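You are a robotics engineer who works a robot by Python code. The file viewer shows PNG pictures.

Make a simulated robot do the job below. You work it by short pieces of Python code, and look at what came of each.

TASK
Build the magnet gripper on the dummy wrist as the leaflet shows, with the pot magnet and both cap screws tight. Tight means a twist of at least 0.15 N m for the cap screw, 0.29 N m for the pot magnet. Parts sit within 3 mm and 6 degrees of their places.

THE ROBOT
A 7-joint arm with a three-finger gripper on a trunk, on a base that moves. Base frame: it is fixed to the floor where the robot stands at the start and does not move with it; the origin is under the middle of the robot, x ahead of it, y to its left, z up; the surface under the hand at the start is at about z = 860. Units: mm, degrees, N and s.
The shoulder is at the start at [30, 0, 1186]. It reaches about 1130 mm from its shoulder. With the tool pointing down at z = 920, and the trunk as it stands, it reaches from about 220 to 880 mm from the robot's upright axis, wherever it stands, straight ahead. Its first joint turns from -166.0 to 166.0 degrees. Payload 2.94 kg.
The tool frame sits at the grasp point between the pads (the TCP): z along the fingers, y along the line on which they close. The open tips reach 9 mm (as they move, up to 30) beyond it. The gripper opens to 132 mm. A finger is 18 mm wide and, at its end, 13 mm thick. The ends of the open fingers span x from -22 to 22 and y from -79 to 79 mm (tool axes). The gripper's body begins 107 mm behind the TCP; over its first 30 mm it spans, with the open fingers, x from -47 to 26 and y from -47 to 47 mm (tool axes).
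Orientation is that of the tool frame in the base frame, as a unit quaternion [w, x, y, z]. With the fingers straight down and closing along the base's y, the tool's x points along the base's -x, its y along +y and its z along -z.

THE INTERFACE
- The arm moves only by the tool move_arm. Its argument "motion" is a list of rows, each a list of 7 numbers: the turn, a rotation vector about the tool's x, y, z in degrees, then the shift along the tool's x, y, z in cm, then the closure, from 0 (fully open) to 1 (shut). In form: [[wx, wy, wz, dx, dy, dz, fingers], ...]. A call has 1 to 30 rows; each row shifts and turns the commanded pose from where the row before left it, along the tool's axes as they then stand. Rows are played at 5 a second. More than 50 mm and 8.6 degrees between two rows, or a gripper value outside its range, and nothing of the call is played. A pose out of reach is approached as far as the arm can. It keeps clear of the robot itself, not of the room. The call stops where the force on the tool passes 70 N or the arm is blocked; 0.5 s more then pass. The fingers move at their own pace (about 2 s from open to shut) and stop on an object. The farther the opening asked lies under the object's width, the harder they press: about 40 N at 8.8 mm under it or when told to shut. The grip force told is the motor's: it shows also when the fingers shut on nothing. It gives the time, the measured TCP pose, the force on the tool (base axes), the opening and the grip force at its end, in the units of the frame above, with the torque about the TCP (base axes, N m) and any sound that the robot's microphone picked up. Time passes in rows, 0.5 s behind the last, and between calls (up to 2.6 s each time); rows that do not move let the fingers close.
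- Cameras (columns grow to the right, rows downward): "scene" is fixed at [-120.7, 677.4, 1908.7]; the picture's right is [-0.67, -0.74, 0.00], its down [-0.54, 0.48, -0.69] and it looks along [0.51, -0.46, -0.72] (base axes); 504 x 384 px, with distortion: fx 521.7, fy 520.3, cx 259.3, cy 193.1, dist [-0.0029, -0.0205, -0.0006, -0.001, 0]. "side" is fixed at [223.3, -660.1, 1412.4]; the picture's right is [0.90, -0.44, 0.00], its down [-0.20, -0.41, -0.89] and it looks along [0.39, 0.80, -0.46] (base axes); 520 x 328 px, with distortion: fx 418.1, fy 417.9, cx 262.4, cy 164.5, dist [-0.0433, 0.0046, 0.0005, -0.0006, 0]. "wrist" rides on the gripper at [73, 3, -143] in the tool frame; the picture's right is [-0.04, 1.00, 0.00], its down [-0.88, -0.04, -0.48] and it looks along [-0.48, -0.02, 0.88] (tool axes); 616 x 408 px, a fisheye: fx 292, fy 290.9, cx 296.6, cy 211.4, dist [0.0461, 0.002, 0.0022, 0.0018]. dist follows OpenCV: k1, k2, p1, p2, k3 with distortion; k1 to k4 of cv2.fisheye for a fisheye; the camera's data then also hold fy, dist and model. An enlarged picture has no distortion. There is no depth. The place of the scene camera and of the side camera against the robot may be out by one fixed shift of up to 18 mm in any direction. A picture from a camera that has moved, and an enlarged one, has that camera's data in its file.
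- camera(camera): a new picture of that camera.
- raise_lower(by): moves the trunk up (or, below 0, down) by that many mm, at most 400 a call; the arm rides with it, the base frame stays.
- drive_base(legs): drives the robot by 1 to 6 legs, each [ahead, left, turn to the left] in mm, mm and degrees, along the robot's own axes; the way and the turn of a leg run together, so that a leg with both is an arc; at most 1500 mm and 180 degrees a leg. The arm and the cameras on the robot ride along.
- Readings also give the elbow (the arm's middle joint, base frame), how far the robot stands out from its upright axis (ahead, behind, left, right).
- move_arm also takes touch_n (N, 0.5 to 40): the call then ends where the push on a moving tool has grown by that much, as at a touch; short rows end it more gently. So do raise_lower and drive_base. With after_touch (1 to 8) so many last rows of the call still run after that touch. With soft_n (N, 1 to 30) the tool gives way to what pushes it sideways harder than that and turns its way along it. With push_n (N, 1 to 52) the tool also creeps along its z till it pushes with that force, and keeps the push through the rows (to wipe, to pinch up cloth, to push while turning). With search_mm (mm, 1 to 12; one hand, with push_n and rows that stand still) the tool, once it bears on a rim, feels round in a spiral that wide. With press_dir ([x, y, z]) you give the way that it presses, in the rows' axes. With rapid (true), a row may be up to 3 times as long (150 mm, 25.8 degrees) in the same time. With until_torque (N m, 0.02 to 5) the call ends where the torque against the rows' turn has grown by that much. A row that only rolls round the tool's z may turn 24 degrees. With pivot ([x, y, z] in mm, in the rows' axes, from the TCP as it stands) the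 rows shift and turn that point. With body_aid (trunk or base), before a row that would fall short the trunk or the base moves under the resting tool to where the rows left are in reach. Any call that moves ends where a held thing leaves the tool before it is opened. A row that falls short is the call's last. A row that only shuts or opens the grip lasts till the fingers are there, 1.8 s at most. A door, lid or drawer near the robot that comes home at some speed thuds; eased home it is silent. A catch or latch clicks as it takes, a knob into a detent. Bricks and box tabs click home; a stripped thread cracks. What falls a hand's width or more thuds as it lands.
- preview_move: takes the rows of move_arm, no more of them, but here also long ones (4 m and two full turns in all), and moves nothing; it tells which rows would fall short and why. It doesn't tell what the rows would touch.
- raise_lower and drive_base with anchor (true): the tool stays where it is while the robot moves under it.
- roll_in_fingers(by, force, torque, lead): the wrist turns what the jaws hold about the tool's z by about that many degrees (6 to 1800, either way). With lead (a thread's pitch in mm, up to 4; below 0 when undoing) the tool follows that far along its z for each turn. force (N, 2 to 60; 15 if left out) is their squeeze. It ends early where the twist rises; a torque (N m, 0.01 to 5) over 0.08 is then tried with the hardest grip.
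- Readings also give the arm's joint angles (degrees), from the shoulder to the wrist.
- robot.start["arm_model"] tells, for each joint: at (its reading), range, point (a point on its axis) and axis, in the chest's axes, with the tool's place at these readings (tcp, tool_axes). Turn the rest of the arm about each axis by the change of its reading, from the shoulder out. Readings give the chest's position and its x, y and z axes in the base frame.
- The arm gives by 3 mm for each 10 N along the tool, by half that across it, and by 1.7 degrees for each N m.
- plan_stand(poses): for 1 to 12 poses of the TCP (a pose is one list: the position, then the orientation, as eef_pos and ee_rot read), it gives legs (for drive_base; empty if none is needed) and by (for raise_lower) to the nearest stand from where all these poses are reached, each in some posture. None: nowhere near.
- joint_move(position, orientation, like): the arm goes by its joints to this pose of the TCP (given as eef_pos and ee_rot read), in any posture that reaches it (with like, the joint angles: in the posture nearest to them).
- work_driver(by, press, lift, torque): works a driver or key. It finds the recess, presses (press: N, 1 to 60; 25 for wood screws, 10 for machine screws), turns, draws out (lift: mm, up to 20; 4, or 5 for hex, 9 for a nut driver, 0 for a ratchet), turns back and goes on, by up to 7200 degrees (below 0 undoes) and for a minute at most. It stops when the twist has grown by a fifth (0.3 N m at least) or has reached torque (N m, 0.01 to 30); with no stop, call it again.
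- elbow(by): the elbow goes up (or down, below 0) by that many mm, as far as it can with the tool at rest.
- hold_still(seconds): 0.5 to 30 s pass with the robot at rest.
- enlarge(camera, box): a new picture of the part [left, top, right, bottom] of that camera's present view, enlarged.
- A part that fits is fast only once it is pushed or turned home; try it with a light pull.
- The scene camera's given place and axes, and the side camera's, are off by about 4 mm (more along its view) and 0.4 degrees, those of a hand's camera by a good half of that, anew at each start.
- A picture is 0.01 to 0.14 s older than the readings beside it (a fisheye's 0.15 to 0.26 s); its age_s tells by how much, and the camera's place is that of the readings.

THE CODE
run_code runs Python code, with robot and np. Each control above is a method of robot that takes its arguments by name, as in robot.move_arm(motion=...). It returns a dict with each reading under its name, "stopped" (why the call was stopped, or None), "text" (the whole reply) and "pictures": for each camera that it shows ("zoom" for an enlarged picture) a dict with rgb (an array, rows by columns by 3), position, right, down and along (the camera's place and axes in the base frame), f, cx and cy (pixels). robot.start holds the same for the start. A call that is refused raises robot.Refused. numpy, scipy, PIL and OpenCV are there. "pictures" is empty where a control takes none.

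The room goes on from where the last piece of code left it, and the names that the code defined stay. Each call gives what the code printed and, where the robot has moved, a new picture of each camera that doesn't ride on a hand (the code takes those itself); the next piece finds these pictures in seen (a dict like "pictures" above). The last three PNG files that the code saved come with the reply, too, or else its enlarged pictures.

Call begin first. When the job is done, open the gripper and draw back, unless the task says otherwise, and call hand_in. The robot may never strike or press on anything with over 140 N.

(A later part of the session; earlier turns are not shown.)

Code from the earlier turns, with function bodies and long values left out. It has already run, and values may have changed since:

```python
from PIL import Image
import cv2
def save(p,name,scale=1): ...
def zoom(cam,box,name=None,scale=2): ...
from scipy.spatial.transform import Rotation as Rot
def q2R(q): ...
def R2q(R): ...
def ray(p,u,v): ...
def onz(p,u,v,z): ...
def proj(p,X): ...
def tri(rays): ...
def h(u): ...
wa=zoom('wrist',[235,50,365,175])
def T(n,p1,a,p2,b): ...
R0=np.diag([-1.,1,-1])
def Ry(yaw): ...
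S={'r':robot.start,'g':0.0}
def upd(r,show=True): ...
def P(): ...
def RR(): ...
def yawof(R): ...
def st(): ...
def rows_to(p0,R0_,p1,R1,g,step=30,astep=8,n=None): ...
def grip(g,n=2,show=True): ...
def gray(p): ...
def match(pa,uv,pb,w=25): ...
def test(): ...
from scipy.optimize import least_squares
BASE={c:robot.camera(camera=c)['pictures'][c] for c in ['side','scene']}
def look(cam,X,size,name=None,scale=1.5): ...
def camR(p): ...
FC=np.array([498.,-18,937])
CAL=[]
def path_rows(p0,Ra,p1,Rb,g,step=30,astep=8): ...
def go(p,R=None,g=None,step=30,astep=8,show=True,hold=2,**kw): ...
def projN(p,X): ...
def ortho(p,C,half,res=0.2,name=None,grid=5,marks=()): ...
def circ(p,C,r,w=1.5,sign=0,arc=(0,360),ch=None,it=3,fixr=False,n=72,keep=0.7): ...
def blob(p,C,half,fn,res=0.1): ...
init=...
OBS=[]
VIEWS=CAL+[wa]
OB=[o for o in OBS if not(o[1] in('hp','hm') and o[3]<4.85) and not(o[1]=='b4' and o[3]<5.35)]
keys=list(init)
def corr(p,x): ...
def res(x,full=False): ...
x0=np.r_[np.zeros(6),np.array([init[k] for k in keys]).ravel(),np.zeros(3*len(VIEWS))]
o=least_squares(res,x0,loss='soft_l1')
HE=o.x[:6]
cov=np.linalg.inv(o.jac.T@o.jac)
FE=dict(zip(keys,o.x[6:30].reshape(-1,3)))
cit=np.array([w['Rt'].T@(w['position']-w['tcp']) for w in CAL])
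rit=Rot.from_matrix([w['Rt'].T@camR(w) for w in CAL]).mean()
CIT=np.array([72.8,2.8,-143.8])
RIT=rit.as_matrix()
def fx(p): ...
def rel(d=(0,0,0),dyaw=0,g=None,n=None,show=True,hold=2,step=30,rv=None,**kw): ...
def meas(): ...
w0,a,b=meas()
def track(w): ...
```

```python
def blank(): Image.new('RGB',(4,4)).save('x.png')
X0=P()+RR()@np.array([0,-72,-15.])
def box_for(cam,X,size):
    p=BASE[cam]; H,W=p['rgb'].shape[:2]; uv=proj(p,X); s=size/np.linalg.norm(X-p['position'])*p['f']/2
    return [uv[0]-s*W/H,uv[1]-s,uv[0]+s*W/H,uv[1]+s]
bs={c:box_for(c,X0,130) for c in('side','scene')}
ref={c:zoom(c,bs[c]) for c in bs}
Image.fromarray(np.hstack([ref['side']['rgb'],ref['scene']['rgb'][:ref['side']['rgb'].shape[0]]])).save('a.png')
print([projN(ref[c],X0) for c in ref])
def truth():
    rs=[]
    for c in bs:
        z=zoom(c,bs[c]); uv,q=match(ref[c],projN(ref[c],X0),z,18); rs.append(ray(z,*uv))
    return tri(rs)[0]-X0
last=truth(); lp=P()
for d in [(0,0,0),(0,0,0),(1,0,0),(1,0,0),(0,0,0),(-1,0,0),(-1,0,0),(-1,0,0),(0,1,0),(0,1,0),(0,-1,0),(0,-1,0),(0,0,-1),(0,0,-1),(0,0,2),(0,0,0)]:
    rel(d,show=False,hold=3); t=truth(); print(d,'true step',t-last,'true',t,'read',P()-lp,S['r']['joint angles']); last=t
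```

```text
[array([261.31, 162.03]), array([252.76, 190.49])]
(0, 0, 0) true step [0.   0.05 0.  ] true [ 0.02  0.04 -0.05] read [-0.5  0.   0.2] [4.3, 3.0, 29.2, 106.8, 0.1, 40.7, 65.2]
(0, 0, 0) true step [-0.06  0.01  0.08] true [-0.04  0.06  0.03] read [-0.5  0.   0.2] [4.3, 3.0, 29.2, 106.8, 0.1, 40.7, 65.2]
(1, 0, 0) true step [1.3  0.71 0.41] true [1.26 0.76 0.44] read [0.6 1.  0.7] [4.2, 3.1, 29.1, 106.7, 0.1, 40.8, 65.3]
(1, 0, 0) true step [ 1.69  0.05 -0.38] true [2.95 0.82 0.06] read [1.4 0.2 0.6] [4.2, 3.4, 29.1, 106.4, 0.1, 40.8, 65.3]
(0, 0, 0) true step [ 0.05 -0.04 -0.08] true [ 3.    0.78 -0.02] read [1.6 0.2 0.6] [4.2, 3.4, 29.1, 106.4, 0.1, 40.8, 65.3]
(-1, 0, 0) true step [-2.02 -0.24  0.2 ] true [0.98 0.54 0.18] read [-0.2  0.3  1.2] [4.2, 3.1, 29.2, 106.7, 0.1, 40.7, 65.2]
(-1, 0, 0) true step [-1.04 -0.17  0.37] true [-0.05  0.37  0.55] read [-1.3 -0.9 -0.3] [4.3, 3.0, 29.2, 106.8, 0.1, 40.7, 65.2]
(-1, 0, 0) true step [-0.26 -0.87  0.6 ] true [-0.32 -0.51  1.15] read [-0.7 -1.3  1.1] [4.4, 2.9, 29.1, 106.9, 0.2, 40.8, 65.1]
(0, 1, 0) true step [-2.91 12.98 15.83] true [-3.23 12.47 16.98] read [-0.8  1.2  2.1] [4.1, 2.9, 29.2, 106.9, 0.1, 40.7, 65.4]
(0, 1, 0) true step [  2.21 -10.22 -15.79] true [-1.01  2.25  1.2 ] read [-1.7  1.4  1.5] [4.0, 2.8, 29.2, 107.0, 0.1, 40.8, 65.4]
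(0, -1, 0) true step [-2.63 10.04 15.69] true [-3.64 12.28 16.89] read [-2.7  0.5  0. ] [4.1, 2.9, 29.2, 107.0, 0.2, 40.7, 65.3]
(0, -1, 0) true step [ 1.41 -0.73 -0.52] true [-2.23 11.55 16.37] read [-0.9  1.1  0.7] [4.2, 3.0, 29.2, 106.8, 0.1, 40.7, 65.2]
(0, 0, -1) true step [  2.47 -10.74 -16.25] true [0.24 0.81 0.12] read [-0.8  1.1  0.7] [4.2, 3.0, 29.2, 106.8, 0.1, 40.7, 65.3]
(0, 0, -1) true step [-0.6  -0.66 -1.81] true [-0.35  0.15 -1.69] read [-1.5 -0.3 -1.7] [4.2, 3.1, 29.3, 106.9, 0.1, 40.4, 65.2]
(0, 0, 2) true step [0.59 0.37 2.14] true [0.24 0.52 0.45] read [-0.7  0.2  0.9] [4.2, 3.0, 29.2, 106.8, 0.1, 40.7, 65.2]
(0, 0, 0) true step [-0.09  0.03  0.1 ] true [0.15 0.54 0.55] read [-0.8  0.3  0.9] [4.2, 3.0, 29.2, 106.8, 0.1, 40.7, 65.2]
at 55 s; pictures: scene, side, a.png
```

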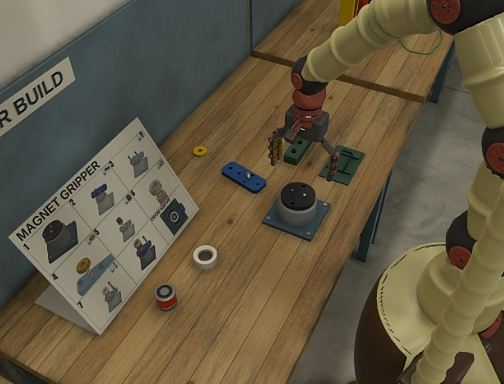

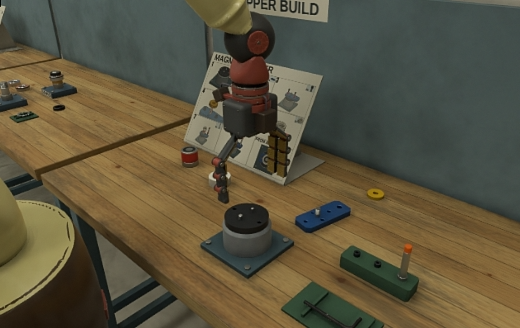

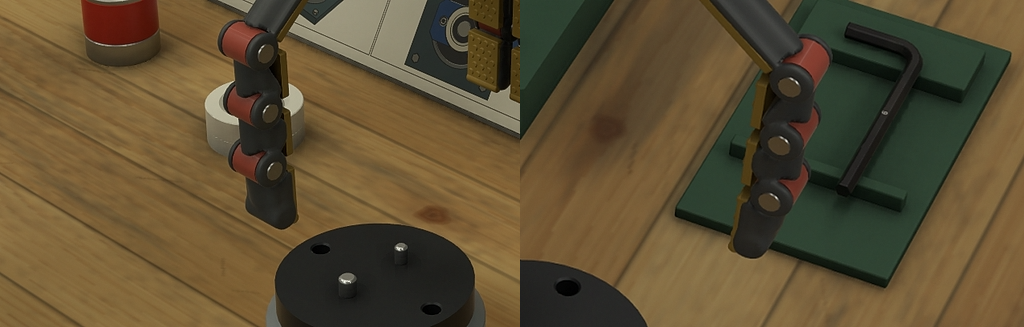

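```python
S['p']=np.array([502.,-33.6,1020.4]); S['R']=Ry(-70.03)
def sync():
    S['p']=P(); S['R']=RR()
def play(rows,p1,R1,show=True,**kw):
    while rows:
        r=robot.move_arm(motion=rows[:30],**kw); rows=rows[30:]; upd(r,False)
        if r['stopped']: break
    S['p']=np.array(p1,float); S['R']=R1
    if r['stopped'] or any(k in kw for k in('push_n','soft_n','search_mm')) or np.linalg.norm(P()-S['p'])>4.5+0.3*np.linalg.norm(r['force']):
        if not r['stopped'] and not kw: print('RESYNC',P()-S['p'])
        S['p']=P()
        if np.degrees(Rot.from_matrix(R1.T@RR()).magnitude())>0.9: S['R']=RR()
    elif np.linalg.norm(r['force'])<2.5: S['p']=S['p']+0.15*(P()-S['p'])*(np.linalg.norm(P()-S['p'])>2.0)
    if show: st()
    return r
def go(p,R=None,g=None,step=30,astep=8,show=True,hold=2,**kw):
    if g is None: g=S['g']
    S['g']=g
    if R is None: R=S['R']
    elif np.isscalar(R): R=Ry(R)
    rows=path_rows(S['p'],S['R'],np.array(p,float),R,g,step,astep)
    if not kw: rows+= [[0,0,0,0,0,0,float(g)]]*hold
    return play(rows,p,R,show,**kw)
def rel(d=(0,0,0),dyaw=0,rv=None,**kw):
    Rb=Rot.from_euler('z',dyaw,degrees=True).as_matrix()@S['R']
    if rv is not None: Rb=Rot.from_rotvec(rv,degrees=True).as_matrix()@Rb
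    return go(S['p']+np.array(d,float),Rb,**kw)
def gw(w): return 1-w/132.
def intool(p):
    q=dict(p); q['position']=CIT.copy(); q['right'],q['down'],q['along']=RIT.T; return corr(q,HE)
def plane_view(p,O,a,b,n,res):
    s=(np.arange(n)-(n-1)/2)*res
    X=np.array(O,float)+s[None,:,None]*np.array(a)+s[:,None,None]*np.array(b)
    uv=projN(p,X).astype(np.float32)
    return cv2.remap(np.asarray(p['rgb']).astype(np.uint8),uv[...,0],uv[...,1],cv2.INTER_CUBIC)
go([502,-33.6,1060],-70)
ims=[]
for w in(70,50,30,13):
    grip(gw(w),3); z=intool(zoom('wrist',[215,130,385,260]))
    im=plane_view(z,[9,-w/2,20],[0,1,0],[0,0,1],360,0.1).copy()
    for k in range(-3,4):
        cv2.line(im,(0,180+k*50),(360,180+k*50),(0,255,255),1); cv2.putText(im,str(20+k*5),(0,178+k*50),0,0.5,(255,255,255))
    cv2.line(im,(180,0),(180,360),(255,0,0),1); ims.append(im)
Image.fromarray(np.hstack(ims)).save('a.png')
```

```text
t 56.2 pos [ 502.   -35.4 1063.2] yaw -69.64 tilt [0. 0.] F [0.7, 0.5, 1.0] T [-0.03, -0.03, 0.01] w 131.7 ff 0.0 j7 65.0 
t 58.0 pos [ 501.8  -36.3 1063.4] yaw -69.64 tilt [0.07 0.09] F [0.5, 1.0, 0.2] T [0.04, 0.0, -0.02] w 70.1 ff 0.0 j7 65.0 
t 59.4 pos [ 502.3  -36.4 1062.9] yaw -69.64 tilt [-0.19  0.13] F [0.0, 0.4, -0.4] T [-0.05, 0.06, -0.02] w 49.9 ff 0.0 j7 65.1 
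t 60.8 pos [ 502.   -35.6 1063.2] yaw -69.54 tilt [0.26 0.38] F [0.0, 0.2, 0.6] T [0.04, -0.01, 0.0] w 29.8 ff 0.1 j7 64.5 
t 62.2 pos [ 502.5  -35.7 1063.7] yaw -69.54 tilt [0.1  0.35] F [-0.2, 0.0, -0.2] T [0.0, 0.02, 0.02] w 12.8 ff 0.1 j7 64.6
at 62 s; pictures: scene, side, a.png
```

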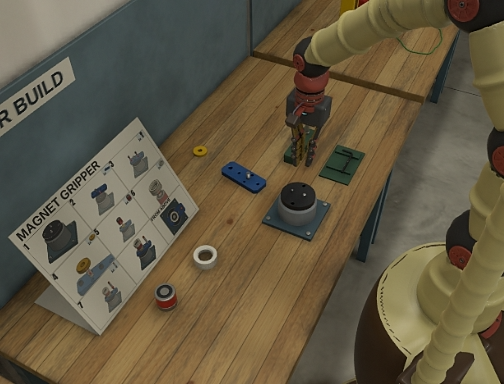

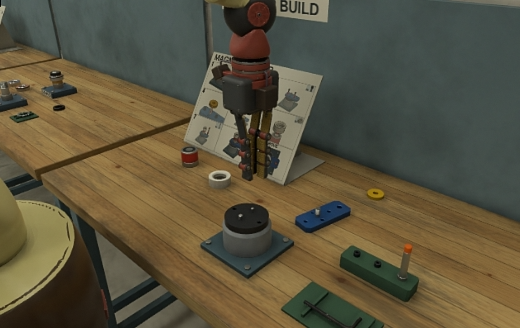

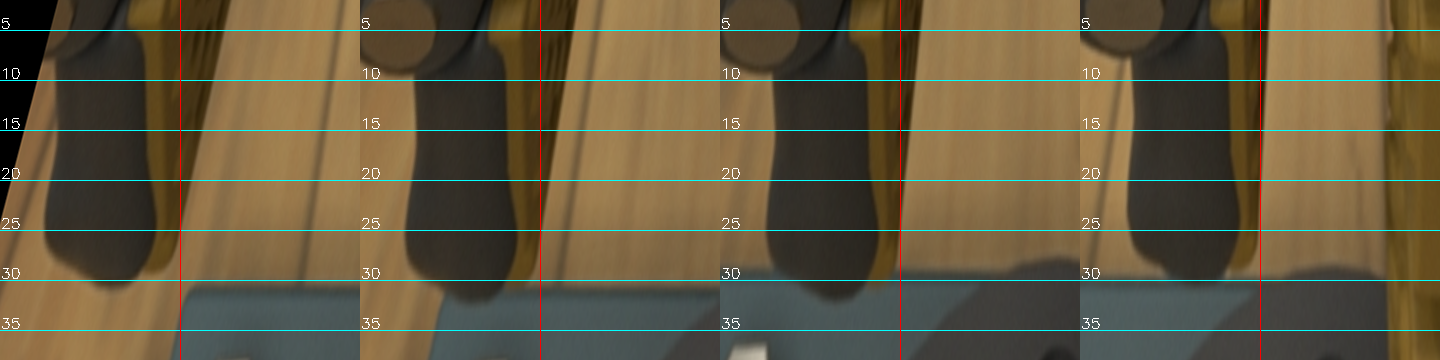

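```python
def est(w=None):
    if w is None: w=robot.camera(camera='wrist')['pictures']['wrist']
    Rt=camR(w)@RIT.T; pc=np.array(w['position'])-Rt@CIT
    R=Rot.from_matrix([Rt,RR()]).mean().as_matrix()
    return (pc+P())/2,R
S['p']=est()[0]
PL=np.array([697.,-3,873])
PV=[]
for p,yaw in[([690,-4,1020],7.8),([730,0,980],7.8),([680,-5,960],7.8)]:
    go(p,yaw,g=gw(85)); e=est(); print('   est',e[0],yawof(e[1]))
    PV.append(fx(look('wrist',PL,150)))
Image.fromarray(np.hstack([ortho(v,PL,70,0.28) for v in PV])).save('a.png')
```

```text
t 65.1 pos [ 688.9   -2.7 1017.6] yaw 8.26 tilt [0.21 0.25] F [0.5, 0.0, 0.8] T [-0.01, 0.0, 0.0] w 84.8 ff 0.1 j7 -8.7 
   est [ 689.32   -2.08 1018.11] 8.209669523201063
t 66.5 pos [728.4   1.5 978.6] yaw 8.26 tilt [0.32 0.37] F [0.0, 0.4, 0.6] T [0.03, 0.03, 0.0] w 84.8 ff 0.0 j7 -8.4 
   est [728.46   1.55 979.08] 8.141037472942664
t 67.7 pos [678.8  -1.4 959.7] yaw 8.26 tilt [0.32 0.37] F [-0.1, 0.3, 0.5] T [-0.03, 0.0, 0.0] w 84.8 ff 0.0 j7 -8.8 
   est [679.1   -2.28 959.52] 8.18973034564663
at 68 s; pictures: scene, side, a.png
```

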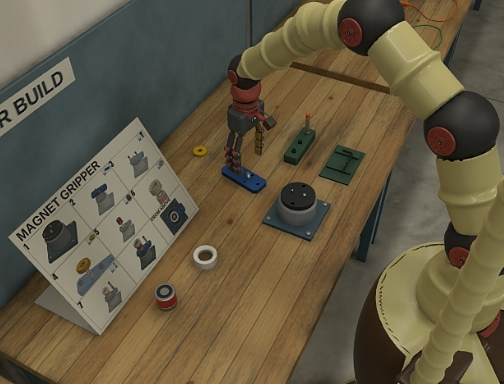

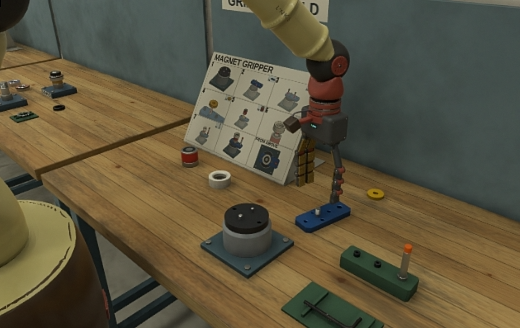

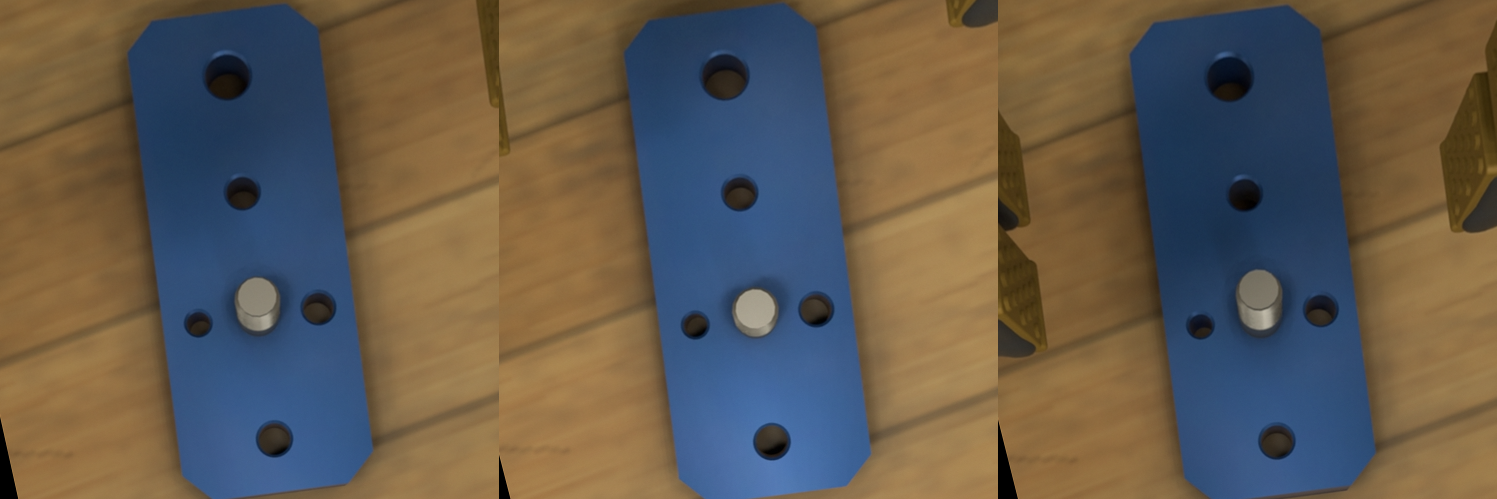

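```python
pinit={'h1':([643.9,-9.9],5.1),'h2':([712.8,-0.9],5.1),'h3':([745.9,3.3],6.7),'big':([680.9,-22.2],5.0),'small':([676.1,11.4],4.0)}
for v in PV:
    o={k:circ(v,[*c,873],r,1.2,sign=1,ch=[-1,0,1]) for k,(c,r) in pinit.items()}
    print({k:(a[0][:2].round(1).tolist(),round(a[1],2)) for k,a in o.items()},np.linalg.norm(o['h1'][0]-o['h2'][0]))
S['p']=est()[0]; S['R']=Ry(8.2)
go([683,-5.2,905],7.5,g=gw(66)); e=est(); print(e[0],yawof(e[1]))
look('wrist',[683,-5,872],130,'a.png',1.2)
```

```text
{'h1': ([643.9, -10.0], 4.45), 'h2': ([712.8, -1.0], 4.44), 'h3': ([745.3, 3.2], 6.19), 'big': ([680.5, -22.3], 4.27), 'small': ([676.1, 11.3], 3.26)} 69.48102748377396
{'h1': ([643.2, -9.6], 4.51), 'h2': ([712.7, -0.6], 4.48), 'h3': ([745.4, 3.7], 6.27), 'big': ([680.2, -21.9], 4.27), 'small': ([675.8, 11.9], 3.23)} 70.01606632489685
{'h1': ([643.2, -11.2], 4.47), 'h2': ([712.3, -2.2], 4.4), 'h3': ([744.8, 2.1], 6.21), 'big': ([679.9, -23.5], 4.27), 'small': ([675.5, 10.1], 3.28)} 69.65863293943046
t 68.8 pos [682.2  -4.6 904.1] yaw 7.34 tilt [-0.01  0.11] F [0.3, 0.2, 0.4] T [0.02, 0.01, 0.05] w 65.5 ff 0.0 j7 -8.1 
[682.14  -4.77 904.38] 7.2887739494210235
at 69 s; pictures: scene, side, a.png
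```

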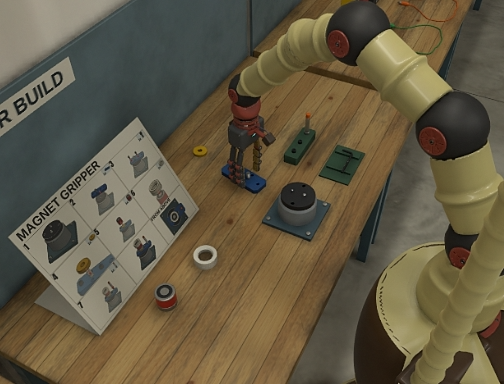

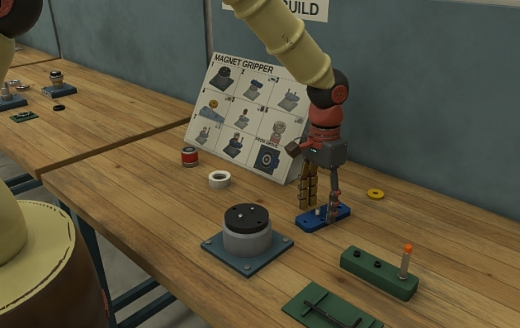

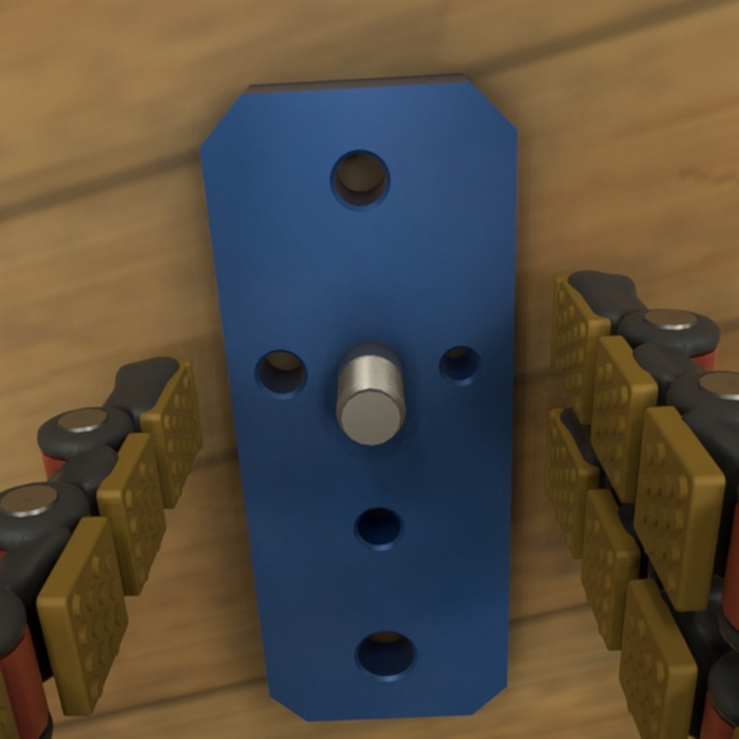

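```python
r=rel((0,0,-20),step=2,touch_n=3); print(r['text'][:300]); print(est()[0])
r=upd(robot.hold_still(seconds=0.5)); print(r.get('mean force'))
blank()
```

```text
t 71.2 pos [684.1  -6.  888.9] yaw 7.34 tilt [-0.01  0.11] F [0.0, 0.0, -0.3] T [0.0, 0.0, 0.03] w 65.5 ff 0.1 j7 -8.2 STOP: stopped in row 10: the force on the tool changed by as much as was asked; the commanded pose now lies on the row's line, as far along as the tool got
time_s: 71.2
eef_pos: [684.1, -6.0, 888.9]
ee_rot: [0.0, -0.064, 0.998, 0.001]
force: [0.0, 0.0, -0.3]
torque: [0.0, 0.0, 0.03]
grip_width: 65.5
finger_force: 0.1
joint angles: [0.6, 34.3, 26.8, 77.4, 0.2, 41.2, -8.2]
elbow: [369.3, -4.1, 1446.3]
joints allow a turn about the tool's z of: [180.0, -1
[683.43  -6.   887.9 ]
t 71.7 pos [683.9  -6.  889. ] yaw 7.34 tilt [-0.01  0.11] F [0.2, 0.7, 0.8] T [0.01, 0.03, 0.0] w 65.5 ff 0.1 j7 -8.2 
[-0.03, -0.22, -0.49]
at 72 s; pictures: scene, side
```

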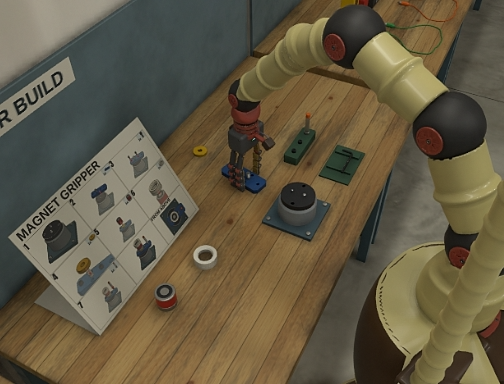

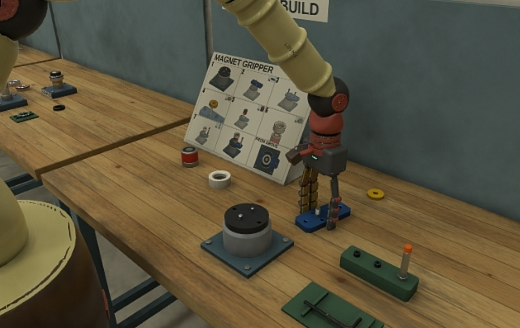

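```python
S['p']=est()[0]; S['R']=Ry(7.35)
rel((0,0.5,2.3))
grip(gw(56),2); r=grip(gw(44),4); print(r.get('mean force'))
rel((0,0,8),step=3); 
r=rel((0,0,50),step=15); print(r.get('mean force'))
wp=look('wrist',S['p']+[5,0,-20],150,'a.png',1.2)
look('side',S['p']+[5,0,-20],120,'b.png',1.5);
```

```text
t 72.4 pos [683.5  -3.7 890.7] yaw 7.34 tilt [-0.01  0.11] F [0.4, -0.3, -1.0] T [-0.01, -0.02, 0.04] w 65.5 ff 0.0 j7 -8.1 
t 73.4 pos [681.4  -5.8 891.5] yaw 7.34 tilt [0. 0.] F [0.3, 0.3, 1.1] T [-0.04, -0.01, -0.01] w 55.5 ff 0.0 j7 -8.1 
t 75.2 pos [683.   -5.1 891.9] yaw 7.45 tilt [-0.24  0.1 ] F [0.5, 0.0, -0.1] T [-0.03, 0.09, -0.01] w 53.6 ff 39.1 j7 -8.1 
[-0.83, 0.22, 1.59]
t 76.6 pos [682.5  -5.1 900.9] yaw 7.45 tilt [-0.23 -0.01] F [-0.7, 0.6, -2.2] T [0.01, 0.03, -0.03] w 53.6 ff 39.0 j7 -8.0 
t 78.0 pos [684.5  -4.8 948.8] yaw 7.45 tilt [-0.23 -0.01] F [-0.1, -0.5, -2.9] T [0.02, 0.06, -0.04] w 53.6 ff 38.5 j7 -8.0 
[0.08, 0.34, -2.4]
at 78 s; pictures: scene, side, a.png, b.png
```

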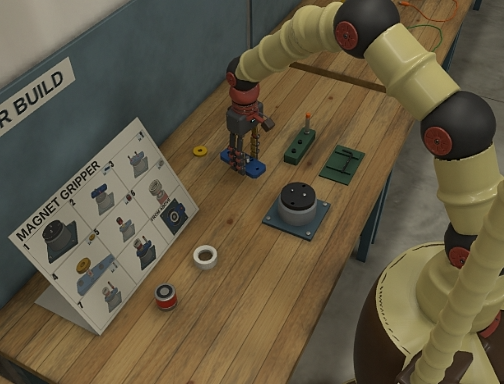

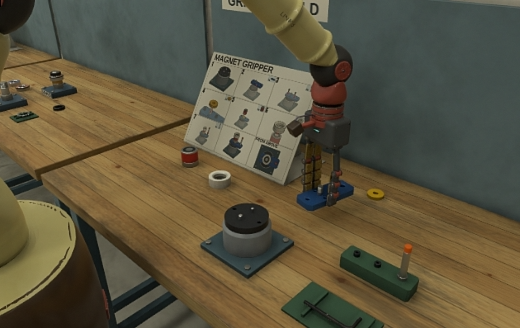

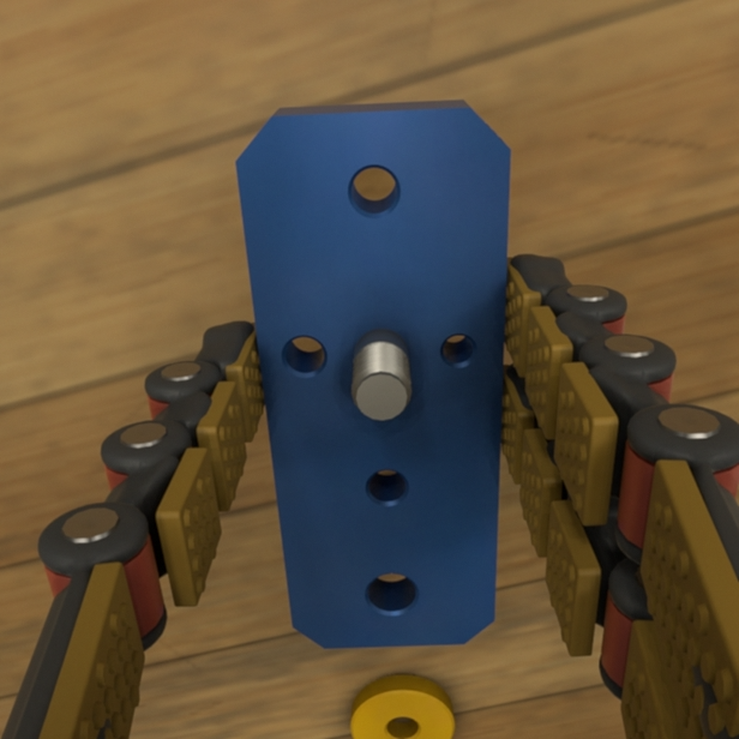

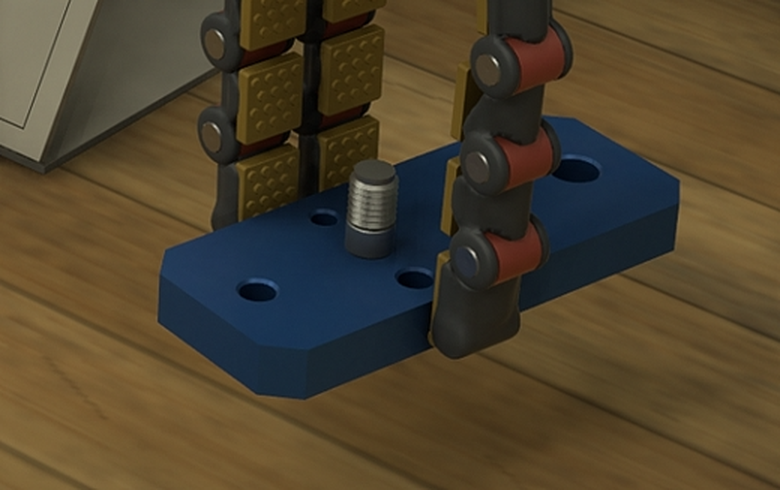

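```python
def virt(p):
    q=dict(p); q['position']=R0@CIT; q['right'],q['down'],q['along']=(R0@RIT).T; return corr(q,HE)
PM={'h1':(-35,0,5.25),'h2':(35,0,5.25),'h3':(68,0,7.0),'big':(0,-17,5.05),'small':(0,17,4.05)}
def plate_fit(v,c0,ang,z,keys=PM,w=2.0,draw=None):
    for it in range(3):
        ca,sa=np.cos(np.radians(ang)),np.sin(np.radians(ang)); M=np.array([[ca,-sa],[sa,ca]])
        ob={}
        for k in keys:
            x,y,r=PM[k]; C=[*(np.array(c0)+M@[x,y]),z]
            o=circ(v,C,r,w if it==0 else 0.45,sign=0,ch=[0,0.5,0.5]); ob[k]=o
        def f(x):
            ca,sa=np.cos(np.radians(x[3])),np.sin(np.radians(x[3])); M=np.array([[ca,-sa],[sa,ca]])
            return np.concatenate([projN(v,[*(x[:2]+M@PM[k][:2]),x[2]])-projN(v,ob[k][0]) for k in keys])
        o=least_squares(f,[*c0,z,ang],loss='soft_l1'); c0,z,ang=o.x[:2],o.x[2],o.x[3]
    return o.x,np.abs(o.fun).max(),{k:round(ob[k][1],2) for k in ob}
vp=virt(wp)
print(plate_fit(vp,[-5,0],0,-19.5))
ortho(vp,[10,0,-19.5],70,0.2,'a.png')
rel((0,0,70),show=False)
FCc=(FE['hp']+FE['hm'])/2; FA=np.degrees(np.arctan2(*(FE['hm']-FE['hp'])[1::-1])); print(FCc,FA,(FE['bp']+FE['sp'])/2,np.degrees(np.arctan2(*(FE['sp']-FE['bp'])[1::-1]))-90)
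go([500,-25,1020],FA)
```

```text
(array([ -4.65,  -0.45, -19.23,  -0.45]), np.float64(1.3967285869354669), {'h1': 5.29, 'h2': 5.28, 'h3': 6.51, 'big': 5.13, 'small': 4.13})
[496.41 -18.39 937.56] -69.61068686258864 [496.05 -18.34 945.89] -69.53795036348492
t 81.9 pos [ 498.9  -23.6 1016.9] yaw -69.38 tilt [0.22 0.12] F [0.5, 0.3, -0.7] T [-0.02, -0.02, 0.01] w 43.7 ff 0.1 j7 65.9
at 82 s; pictures: scene, side, a.png
```

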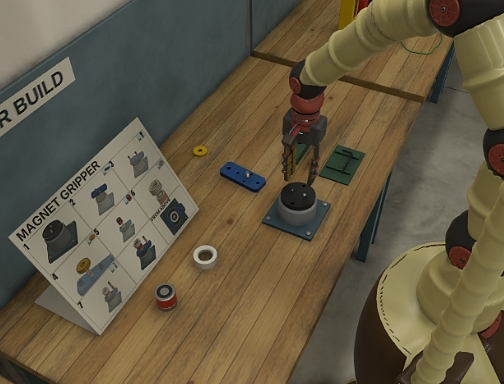

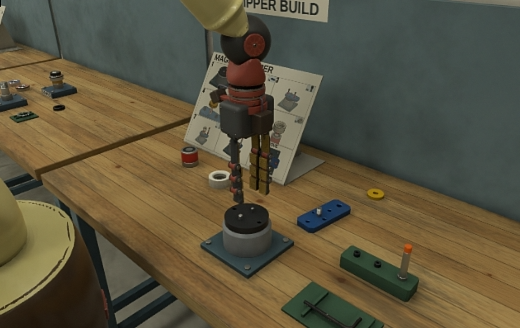

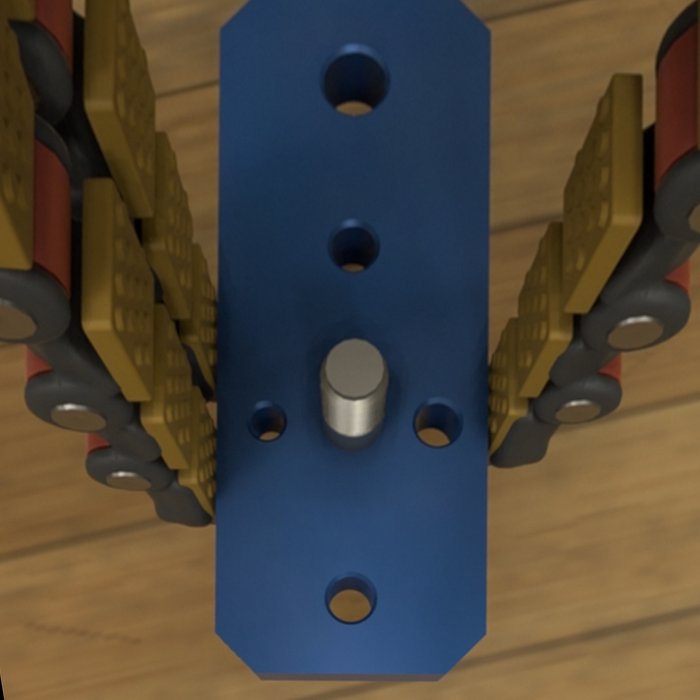

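```python
print(S['r']['text'])
z=intool(wp)
im=plane_view(z,[9,-30,-5],[0,1,0],[0,0,1],600,0.14).copy(); im2=plane_view(z,[22,30,-5],[0,1,0],[0,0,1],600,0.14).copy()
for i in(im,im2):
    for k in range(-3,4):
        y=int(300+k*10/0.14); cv2.line(i,(0,y),(600,y),(0,255,255),1); cv2.putText(i,str(-5+k*10),(0,y-2),0,0.5,(255,255,255))
cv2.line(im,(321,0),(321,600),(255,0,0),1); cv2.line(im2,(279,0),(279,600),(255,0,0),1)
Image.fromarray(np.hstack([im,im2])).save('a.png')
look('side',[695,-3,872],130,'b.png',1.5);
```

```text
time_s: 81.9
eef_pos: [498.9, -23.6, 1016.9]
ee_rot: [0.001, 0.569, 0.822, 0.002]
force: [0.5, 0.3, -0.7]
mean force: [-0.32, 0.18, -0.09]
torque: [-0.02, -0.02, 0.01]
grip_width: 43.7
finger_force: 0.1
joint angles: [3.3, 2.1, 30.8, 106.7, 0.4, 39.9, 65.9]
elbow: [192.4, -7.3, 1574.9]
joints allow a turn about the tool's z of: [100.0, -230.0]
trunk travel left (down, up): [-250.0, 290.0]
robot x, y, heading: [-2.7, -0.5, 0.0]
stands out: [553.0, 270.0, 276.0, 270.0]
chest position: [4.3, 1.2, 1184.5]
chest axes: [[1.0, 0.0, -0.0038], [0.0, 1.0, -0.0008], [0.0038, 0.0008, 1.0]]
at 82 s; pictures: a.png, b.png
```

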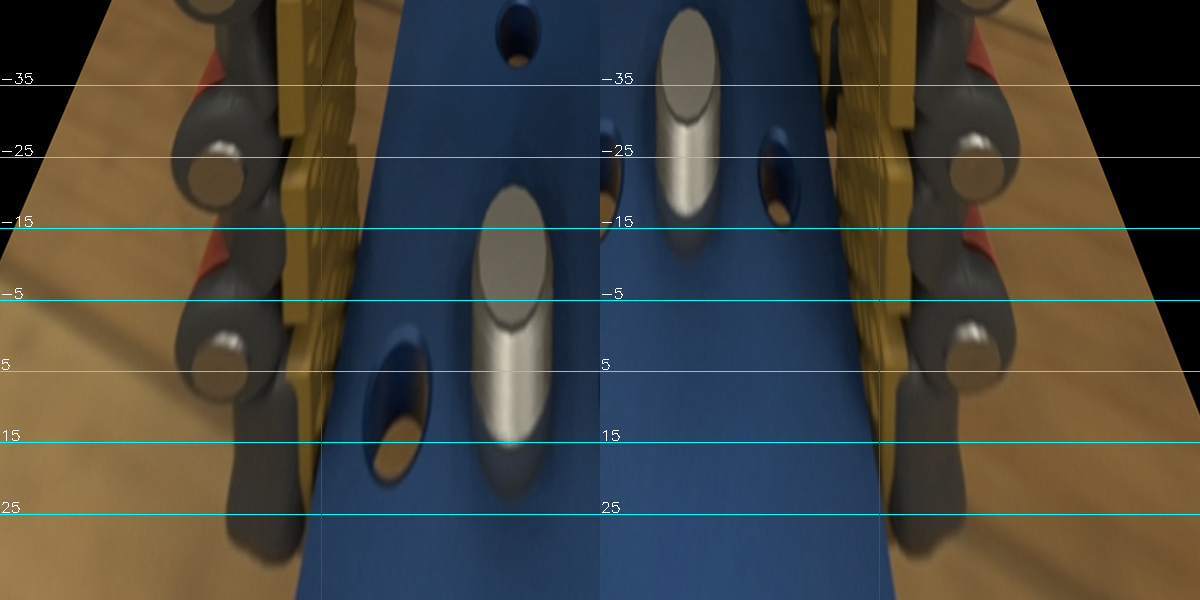

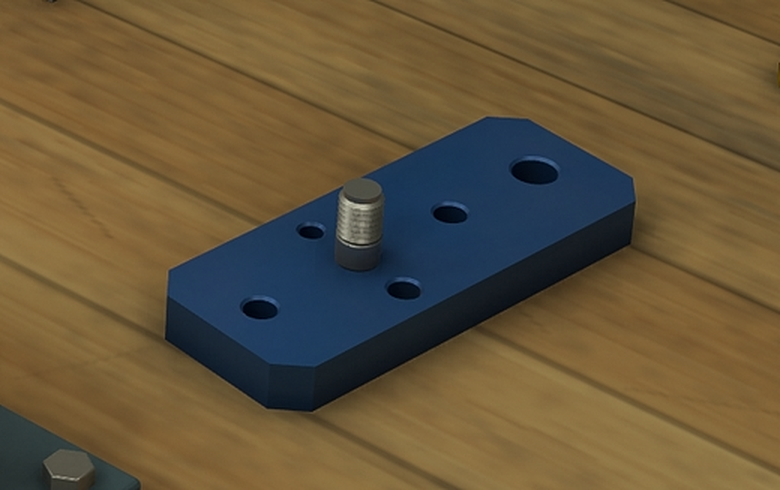

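```python
_play=play
def play(rows,p1,R1,show=True,**kw):
    r=_play(rows,p1,R1,show,**kw)
    extra=[l for l in r['text'].split('\n') if l.split(':')[0] not in('time_s','eef_pos','ee_rot','force','mean force','torque','grip_width','finger_force','joint angles','elbow',"joints allow a turn about the tool's z of",'trunk travel left (down, up)','robot x, y, heading','stands out','chest position','chest axes')]
    if extra and not (r['stopped'] and show and len(extra)==1): print('  >>',extra)
    if r['stopped'] and not kw: raise RuntimeError('stopped: '+str(r['stopped']))
    return r
def grip(g,n=2,show=True):
    S['g']=g
    return play([[0,0,0,0,0,0,float(g)]]*n,S['p'],S['R'],show)
S['p']=est()[0]
go([690,-4,1020],7.5,g=gw(75))
go([700,-2,950],7.5); S['p']=est()[0]
v=fx(look('wrist',PL,160)); ortho(v,[697,-3,872],80,0.2,'a.png');
```

```text
RESYNC [-2.6  0.6  5.9]
t 84.7 pos [ 687.4   -3.4 1025.9] yaw 7.45 tilt [0.34 0.14] F [-0.2, 0.1, 0.0] T [0.0, 0.01, 0.03] w 75.1 ff 0.1 j7 -8.1 
t 85.9 pos [699.3  -3.2 947.2] yaw 7.45 tilt [0.22 0.13] F [0.1, 0.4, 0.8] T [-0.02, 0.04, -0.02] w 75.1 ff 0.0 j7 -8.1
at 86 s; pictures: scene, side, a.png
```

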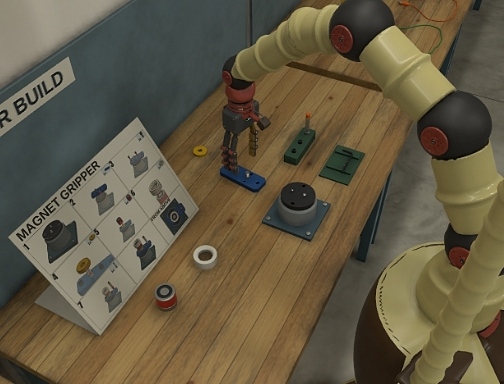

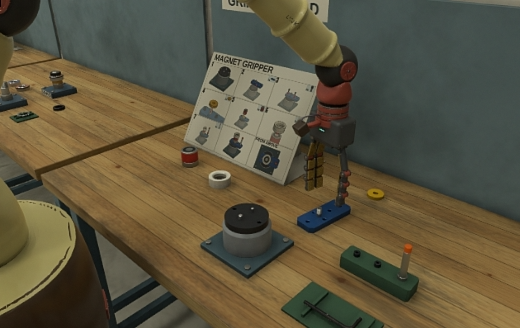

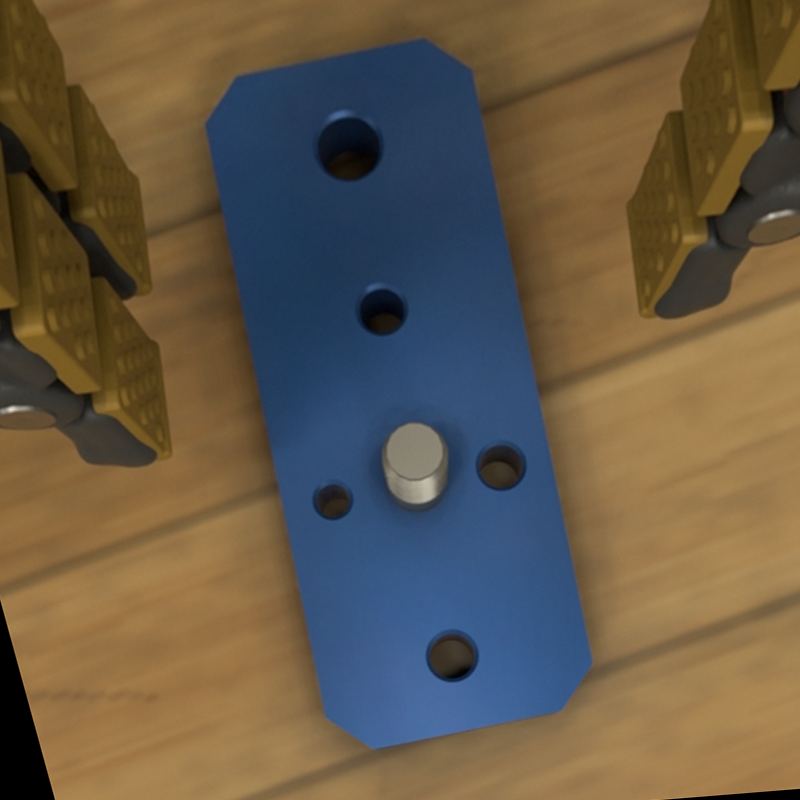

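```python
pf=plate_fit(v,[680.1,-6.5],11.3,872); print(pf)
c=pf[0]; a=np.radians(c[3]); G=np.array([c[0]+13*np.cos(a),c[1]+13*np.sin(a),905])
go(G,c[3],g=gw(64),step=15); print(est()[0],G)
def seen_plate():
    w=virt(zoom('wrist',[225,95,370,250])); return plate_fit(w,[-13,0],0,S.get('pz',-33),w=2.5),w
r=rel((0,0,-20),step=1.5,touch_n=3); print(est()[0])
S['p']=est()[0]
S['pz']=-16; f,w=seen_plate(); print(f)
ortho(w,[0,0,f[0][2]],60,0.2,'a.png');
```

```text
(array([679.9 ,  -6.45, 874.36,  11.52]), np.float64(0.08051046915420557), {'h1': 5.24, 'h2': 5.23, 'h3': 7.02, 'big': 5.04, 'small': 4.03})
t 87.0 pos [694.6  -3.  904.6] yaw 11.36 tilt [-0.11 -0.01] F [-0.2, 0.2, 0.7] T [0.01, -0.02, 0.02] w 63.6 ff 0.1 j7 -11.8 
[694.9   -3.11 904.07] [692.63  -3.85 905.  ]
t 90.4 pos [695.5  -2.8 888.6] yaw 11.36 tilt [-0.11 -0.01] F [0.4, 0.2, -0.2] T [-0.03, 0.03, -0.03] w 63.6 ff 0.1 j7 -11.7 STOP: stopped in row 14: the force on the tool changed by as much as was asked; the commanded pose now lies on the row's line, as far along as the tool got
[695.29  -2.84 888.69]
(array([-14.06,  -0.3 , -16.03,   0.38]), np.float64(1.2617866025194644), {'h1': 5.27, 'h2': 5.24, 'h3': 6.71, 'big': 5.07, 'small': 4.07})
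at 90 s; pictures: scene, side, a.png
```

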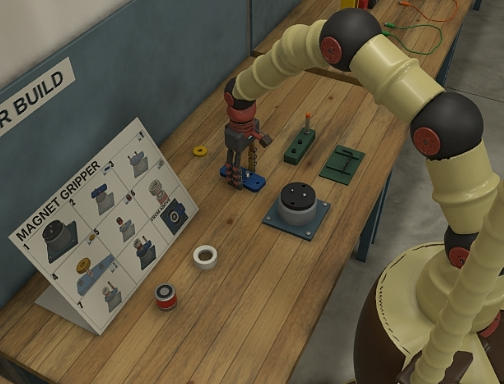

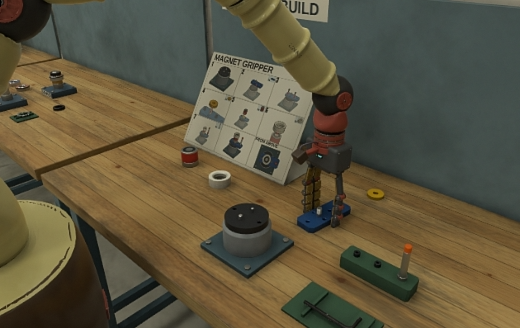

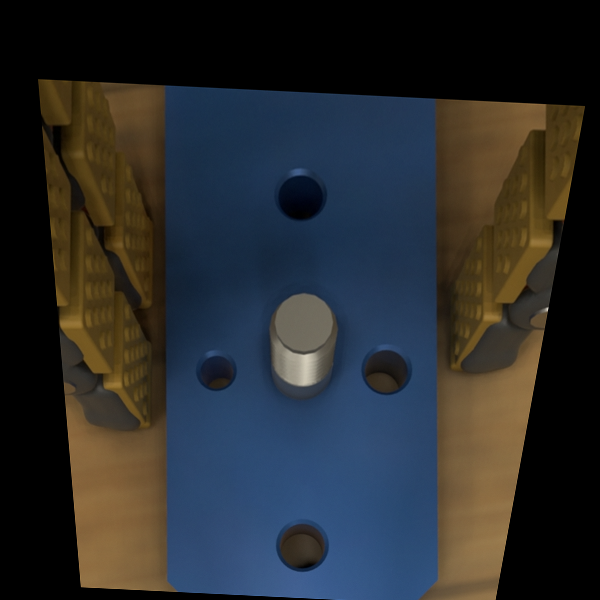

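```python
def seen_plate():
    w=virt(zoom('wrist',[225,95,370,285])); f=plate_fit(w,S['pc'][:2],S['pc'][3],S['pc'][2],w=1.5,keys=['h1','h2','big','small']); S['pc']=f[0]; return f[:2],w
S['pc']=f[0]
rel((0,0,0.8))
grip(gw(56),2); r=grip(gw(44),4); print(r.get('mean force'),seen_plate()[0])
r=rel((0,0,5),step=2); print(r.get('mean force'),seen_plate()[0])
for i in range(3):
    r=upd(robot.hold_still(seconds=2)); print(r.get('mean force'),seen_plate()[0])
look('side',S['p']+[0,0,-10],90,'b.png',1.5);
```

```text
t 91.1 pos [694.4  -2.7 889.1] yaw 11.36 tilt [0. 0.] F [-0.2, 0.0, -0.5] T [-0.02, 0.0, -0.02] w 63.6 ff 0.1 j7 -11.7 
t 92.1 pos [694.1  -3.9 889.6] yaw 11.36 tilt [-0.11 -0.01] F [0.7, -0.5, 0.7] T [0.04, 0.0, -0.01] w 56.0 ff 0.1 j7 -11.7 
t 93.7 pos [693.9  -4.2 889.9] yaw 11.36 tilt [-0.01  0.11] F [1.5, -0.2, 0.7] T [-0.11, -0.14, 0.05] w 53.6 ff 37.9 j7 -11.9 
[0.04, -0.01, 2.06] (array([-13.85,  -0.44, -16.45,  -0.38]), np.float64(0.08186099305368089))
t 94.8 pos [695.4  -3.6 893. ] yaw 11.36 tilt [-0.11 -0.01] F [0.1, 0.6, -3.0] T [0.04, 0.01, -0.03] w 53.6 ff 37.6 j7 -11.8 
[-0.48, 0.04, -3.14] (array([-13.85,  -0.44, -16.47,  -0.38]), np.float64(0.05945495858998129))
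t 96.8 pos [695.5  -3.6 893. ] yaw 11.36 tilt [-0.11 -0.01] F [-0.2, -0.3, -2.1] T [0.02, -0.03, 0.01] w 53.6 ff 37.5 j7 -11.8 
[-0.03, 0.01, -3.06] (array([-13.85,  -0.44, -16.43,  -0.39]), np.float64(0.08064778653891835))
t 98.8 pos [695.5  -3.6 893. ] yaw 11.36 tilt [-0.11 -0.01] F [0.9, 0.4, -2.3] T [-0.03, 0.01, 0.0] w 53.6 ff 37.7 j7 -11.8 
[0.02, 0.05, -2.98] (array([-13.85,  -0.44, -16.47,  -0.38]), np.float64(0.058189851483774646))
t 100.8 pos [695.5  -3.6 893. ] yaw 11.36 tilt [-0.11 -0.01] F [0.3, 0.2, -2.6] T [0.0, 0.01, 0.0] w 53.6 ff 37.4 j7 -11.8 
[0.17, -0.02, -2.87] (array([-13.85,  -0.44, -16.46,  -0.39]), np.float64(0.07074947672390408))
at 101 s; pictures: scene, side, b.png
```

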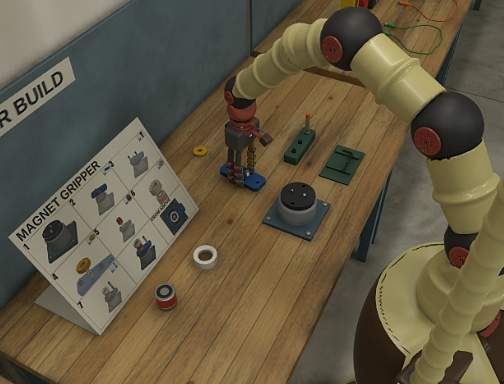

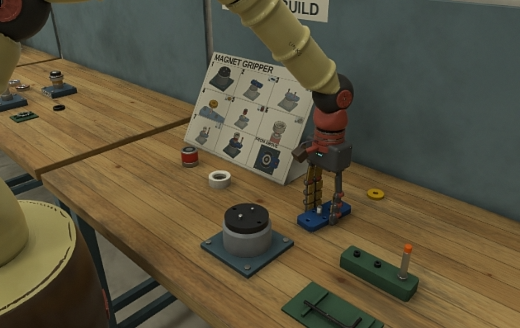

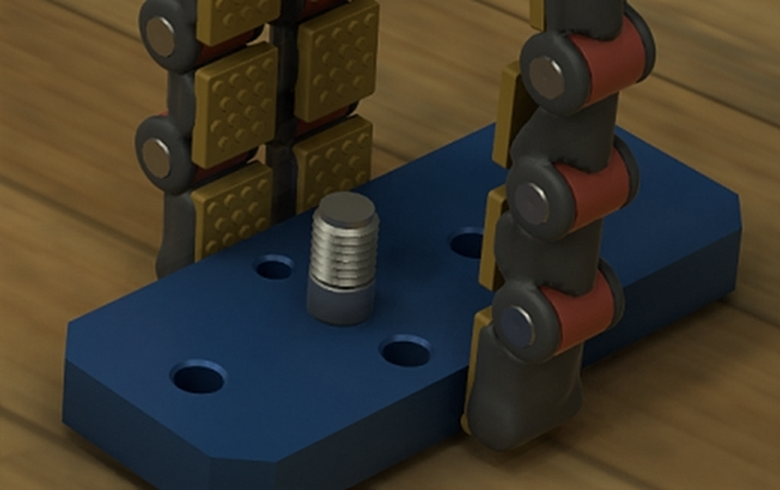

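```python
for dz in(15,30,60):
    r=rel((0,0,dz),step=6); f=seen_plate()[0]; print(r.get('mean force'),f)
    assert abs(f[0][2]+16.46)<0.6
def target_for(pc,z):
    yaw=FA-pc[3]; M=Rot.from_euler('z',yaw,degrees=True).as_matrix()
    p=np.array([496.25,-18.35,0])-M@[pc[0],pc[1],0]; p[2]=z
    return p,yaw
p,yaw=target_for(S['pc'],998); print(p,yaw)
pm=(S['p']+p)/2
r=go(pm,(yaw+11.4)/2,step=8,astep=3.5); f=seen_plate()[0]; print(r.get('mean force'),f); assert abs(f[0][2]+16.46)<0.6
r=go(p,yaw,step=8,astep=3.5); f=seen_plate()[0]; print(r.get('mean force'),f)
look('side',[496,-18,955],110,'a.png',1.5); look('wrist',[496,-18,955],150,'b.png',1.2);
```

```text
t 101.9 pos [694.1  -2.4 909.9] yaw 11.36 tilt [-0.11 -0.01] F [0.0, 0.3, -3.0] T [-0.01, 0.0, -0.01] w 53.6 ff 37.3 j7 -11.7 
[0.29, 0.16, -2.27] (array([-13.84,  -0.44, -16.51,  -0.39]), np.float64(0.08655109262286942))
t 103.5 pos [694.1  -3.3 938.4] yaw 11.36 tilt [-0.11 -0.01] F [-0.4, 0.2, -2.5] T [-0.01, 0.01, -0.02] w 53.6 ff 37.3 j7 -11.8 
[-0.41, 0.25, -2.75] (array([-13.82,  -0.44, -16.66,  -0.38]), np.float64(0.20607463599424136))
t 106.0 pos [693.4  -3.3 998.7] yaw 11.36 tilt [-0.11 -0.01] F [0.2, -0.2, -2.4] T [-0.02, 0.04, 0.0] w 53.6 ff 37.9 j7 -11.9 
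[-0.56, -0.1, -1.99] (array([-13.84,  -0.44, -16.54,  -0.38]), np.float64(0.08348643427262914))
[501.57 -31.14 998.  ] -69.2319710364471
t 109.2 pos [599.5 -17.2 997. ] yaw -28.96 tilt [-0.25 -0.05] F [-0.3, 0.2, -3.4] T [0.04, 0.02, 0.01] w 53.6 ff 37.3 j7 27.2 
[-0.11, -0.08, -2.45] (array([-13.84,  -0.44, -16.55,  -0.39]), np.float64(0.10168529546785976))
t 112.4 pos [502.5 -31.1 994.9] yaw -68.90 tilt [ 0.19 -0.13] F [-0.2, -0.4, -2.8] T [-0.01, -0.02, 0.0] w 53.6 ff 37.7 j7 65.1 
[-0.23, -0.14, -2.97] (array([-13.8 ,  -0.44, -16.67,  -0.41]), np.float64(0.48891913359653927))
at 112 s; pictures: scene, side, a.png, b.png
```

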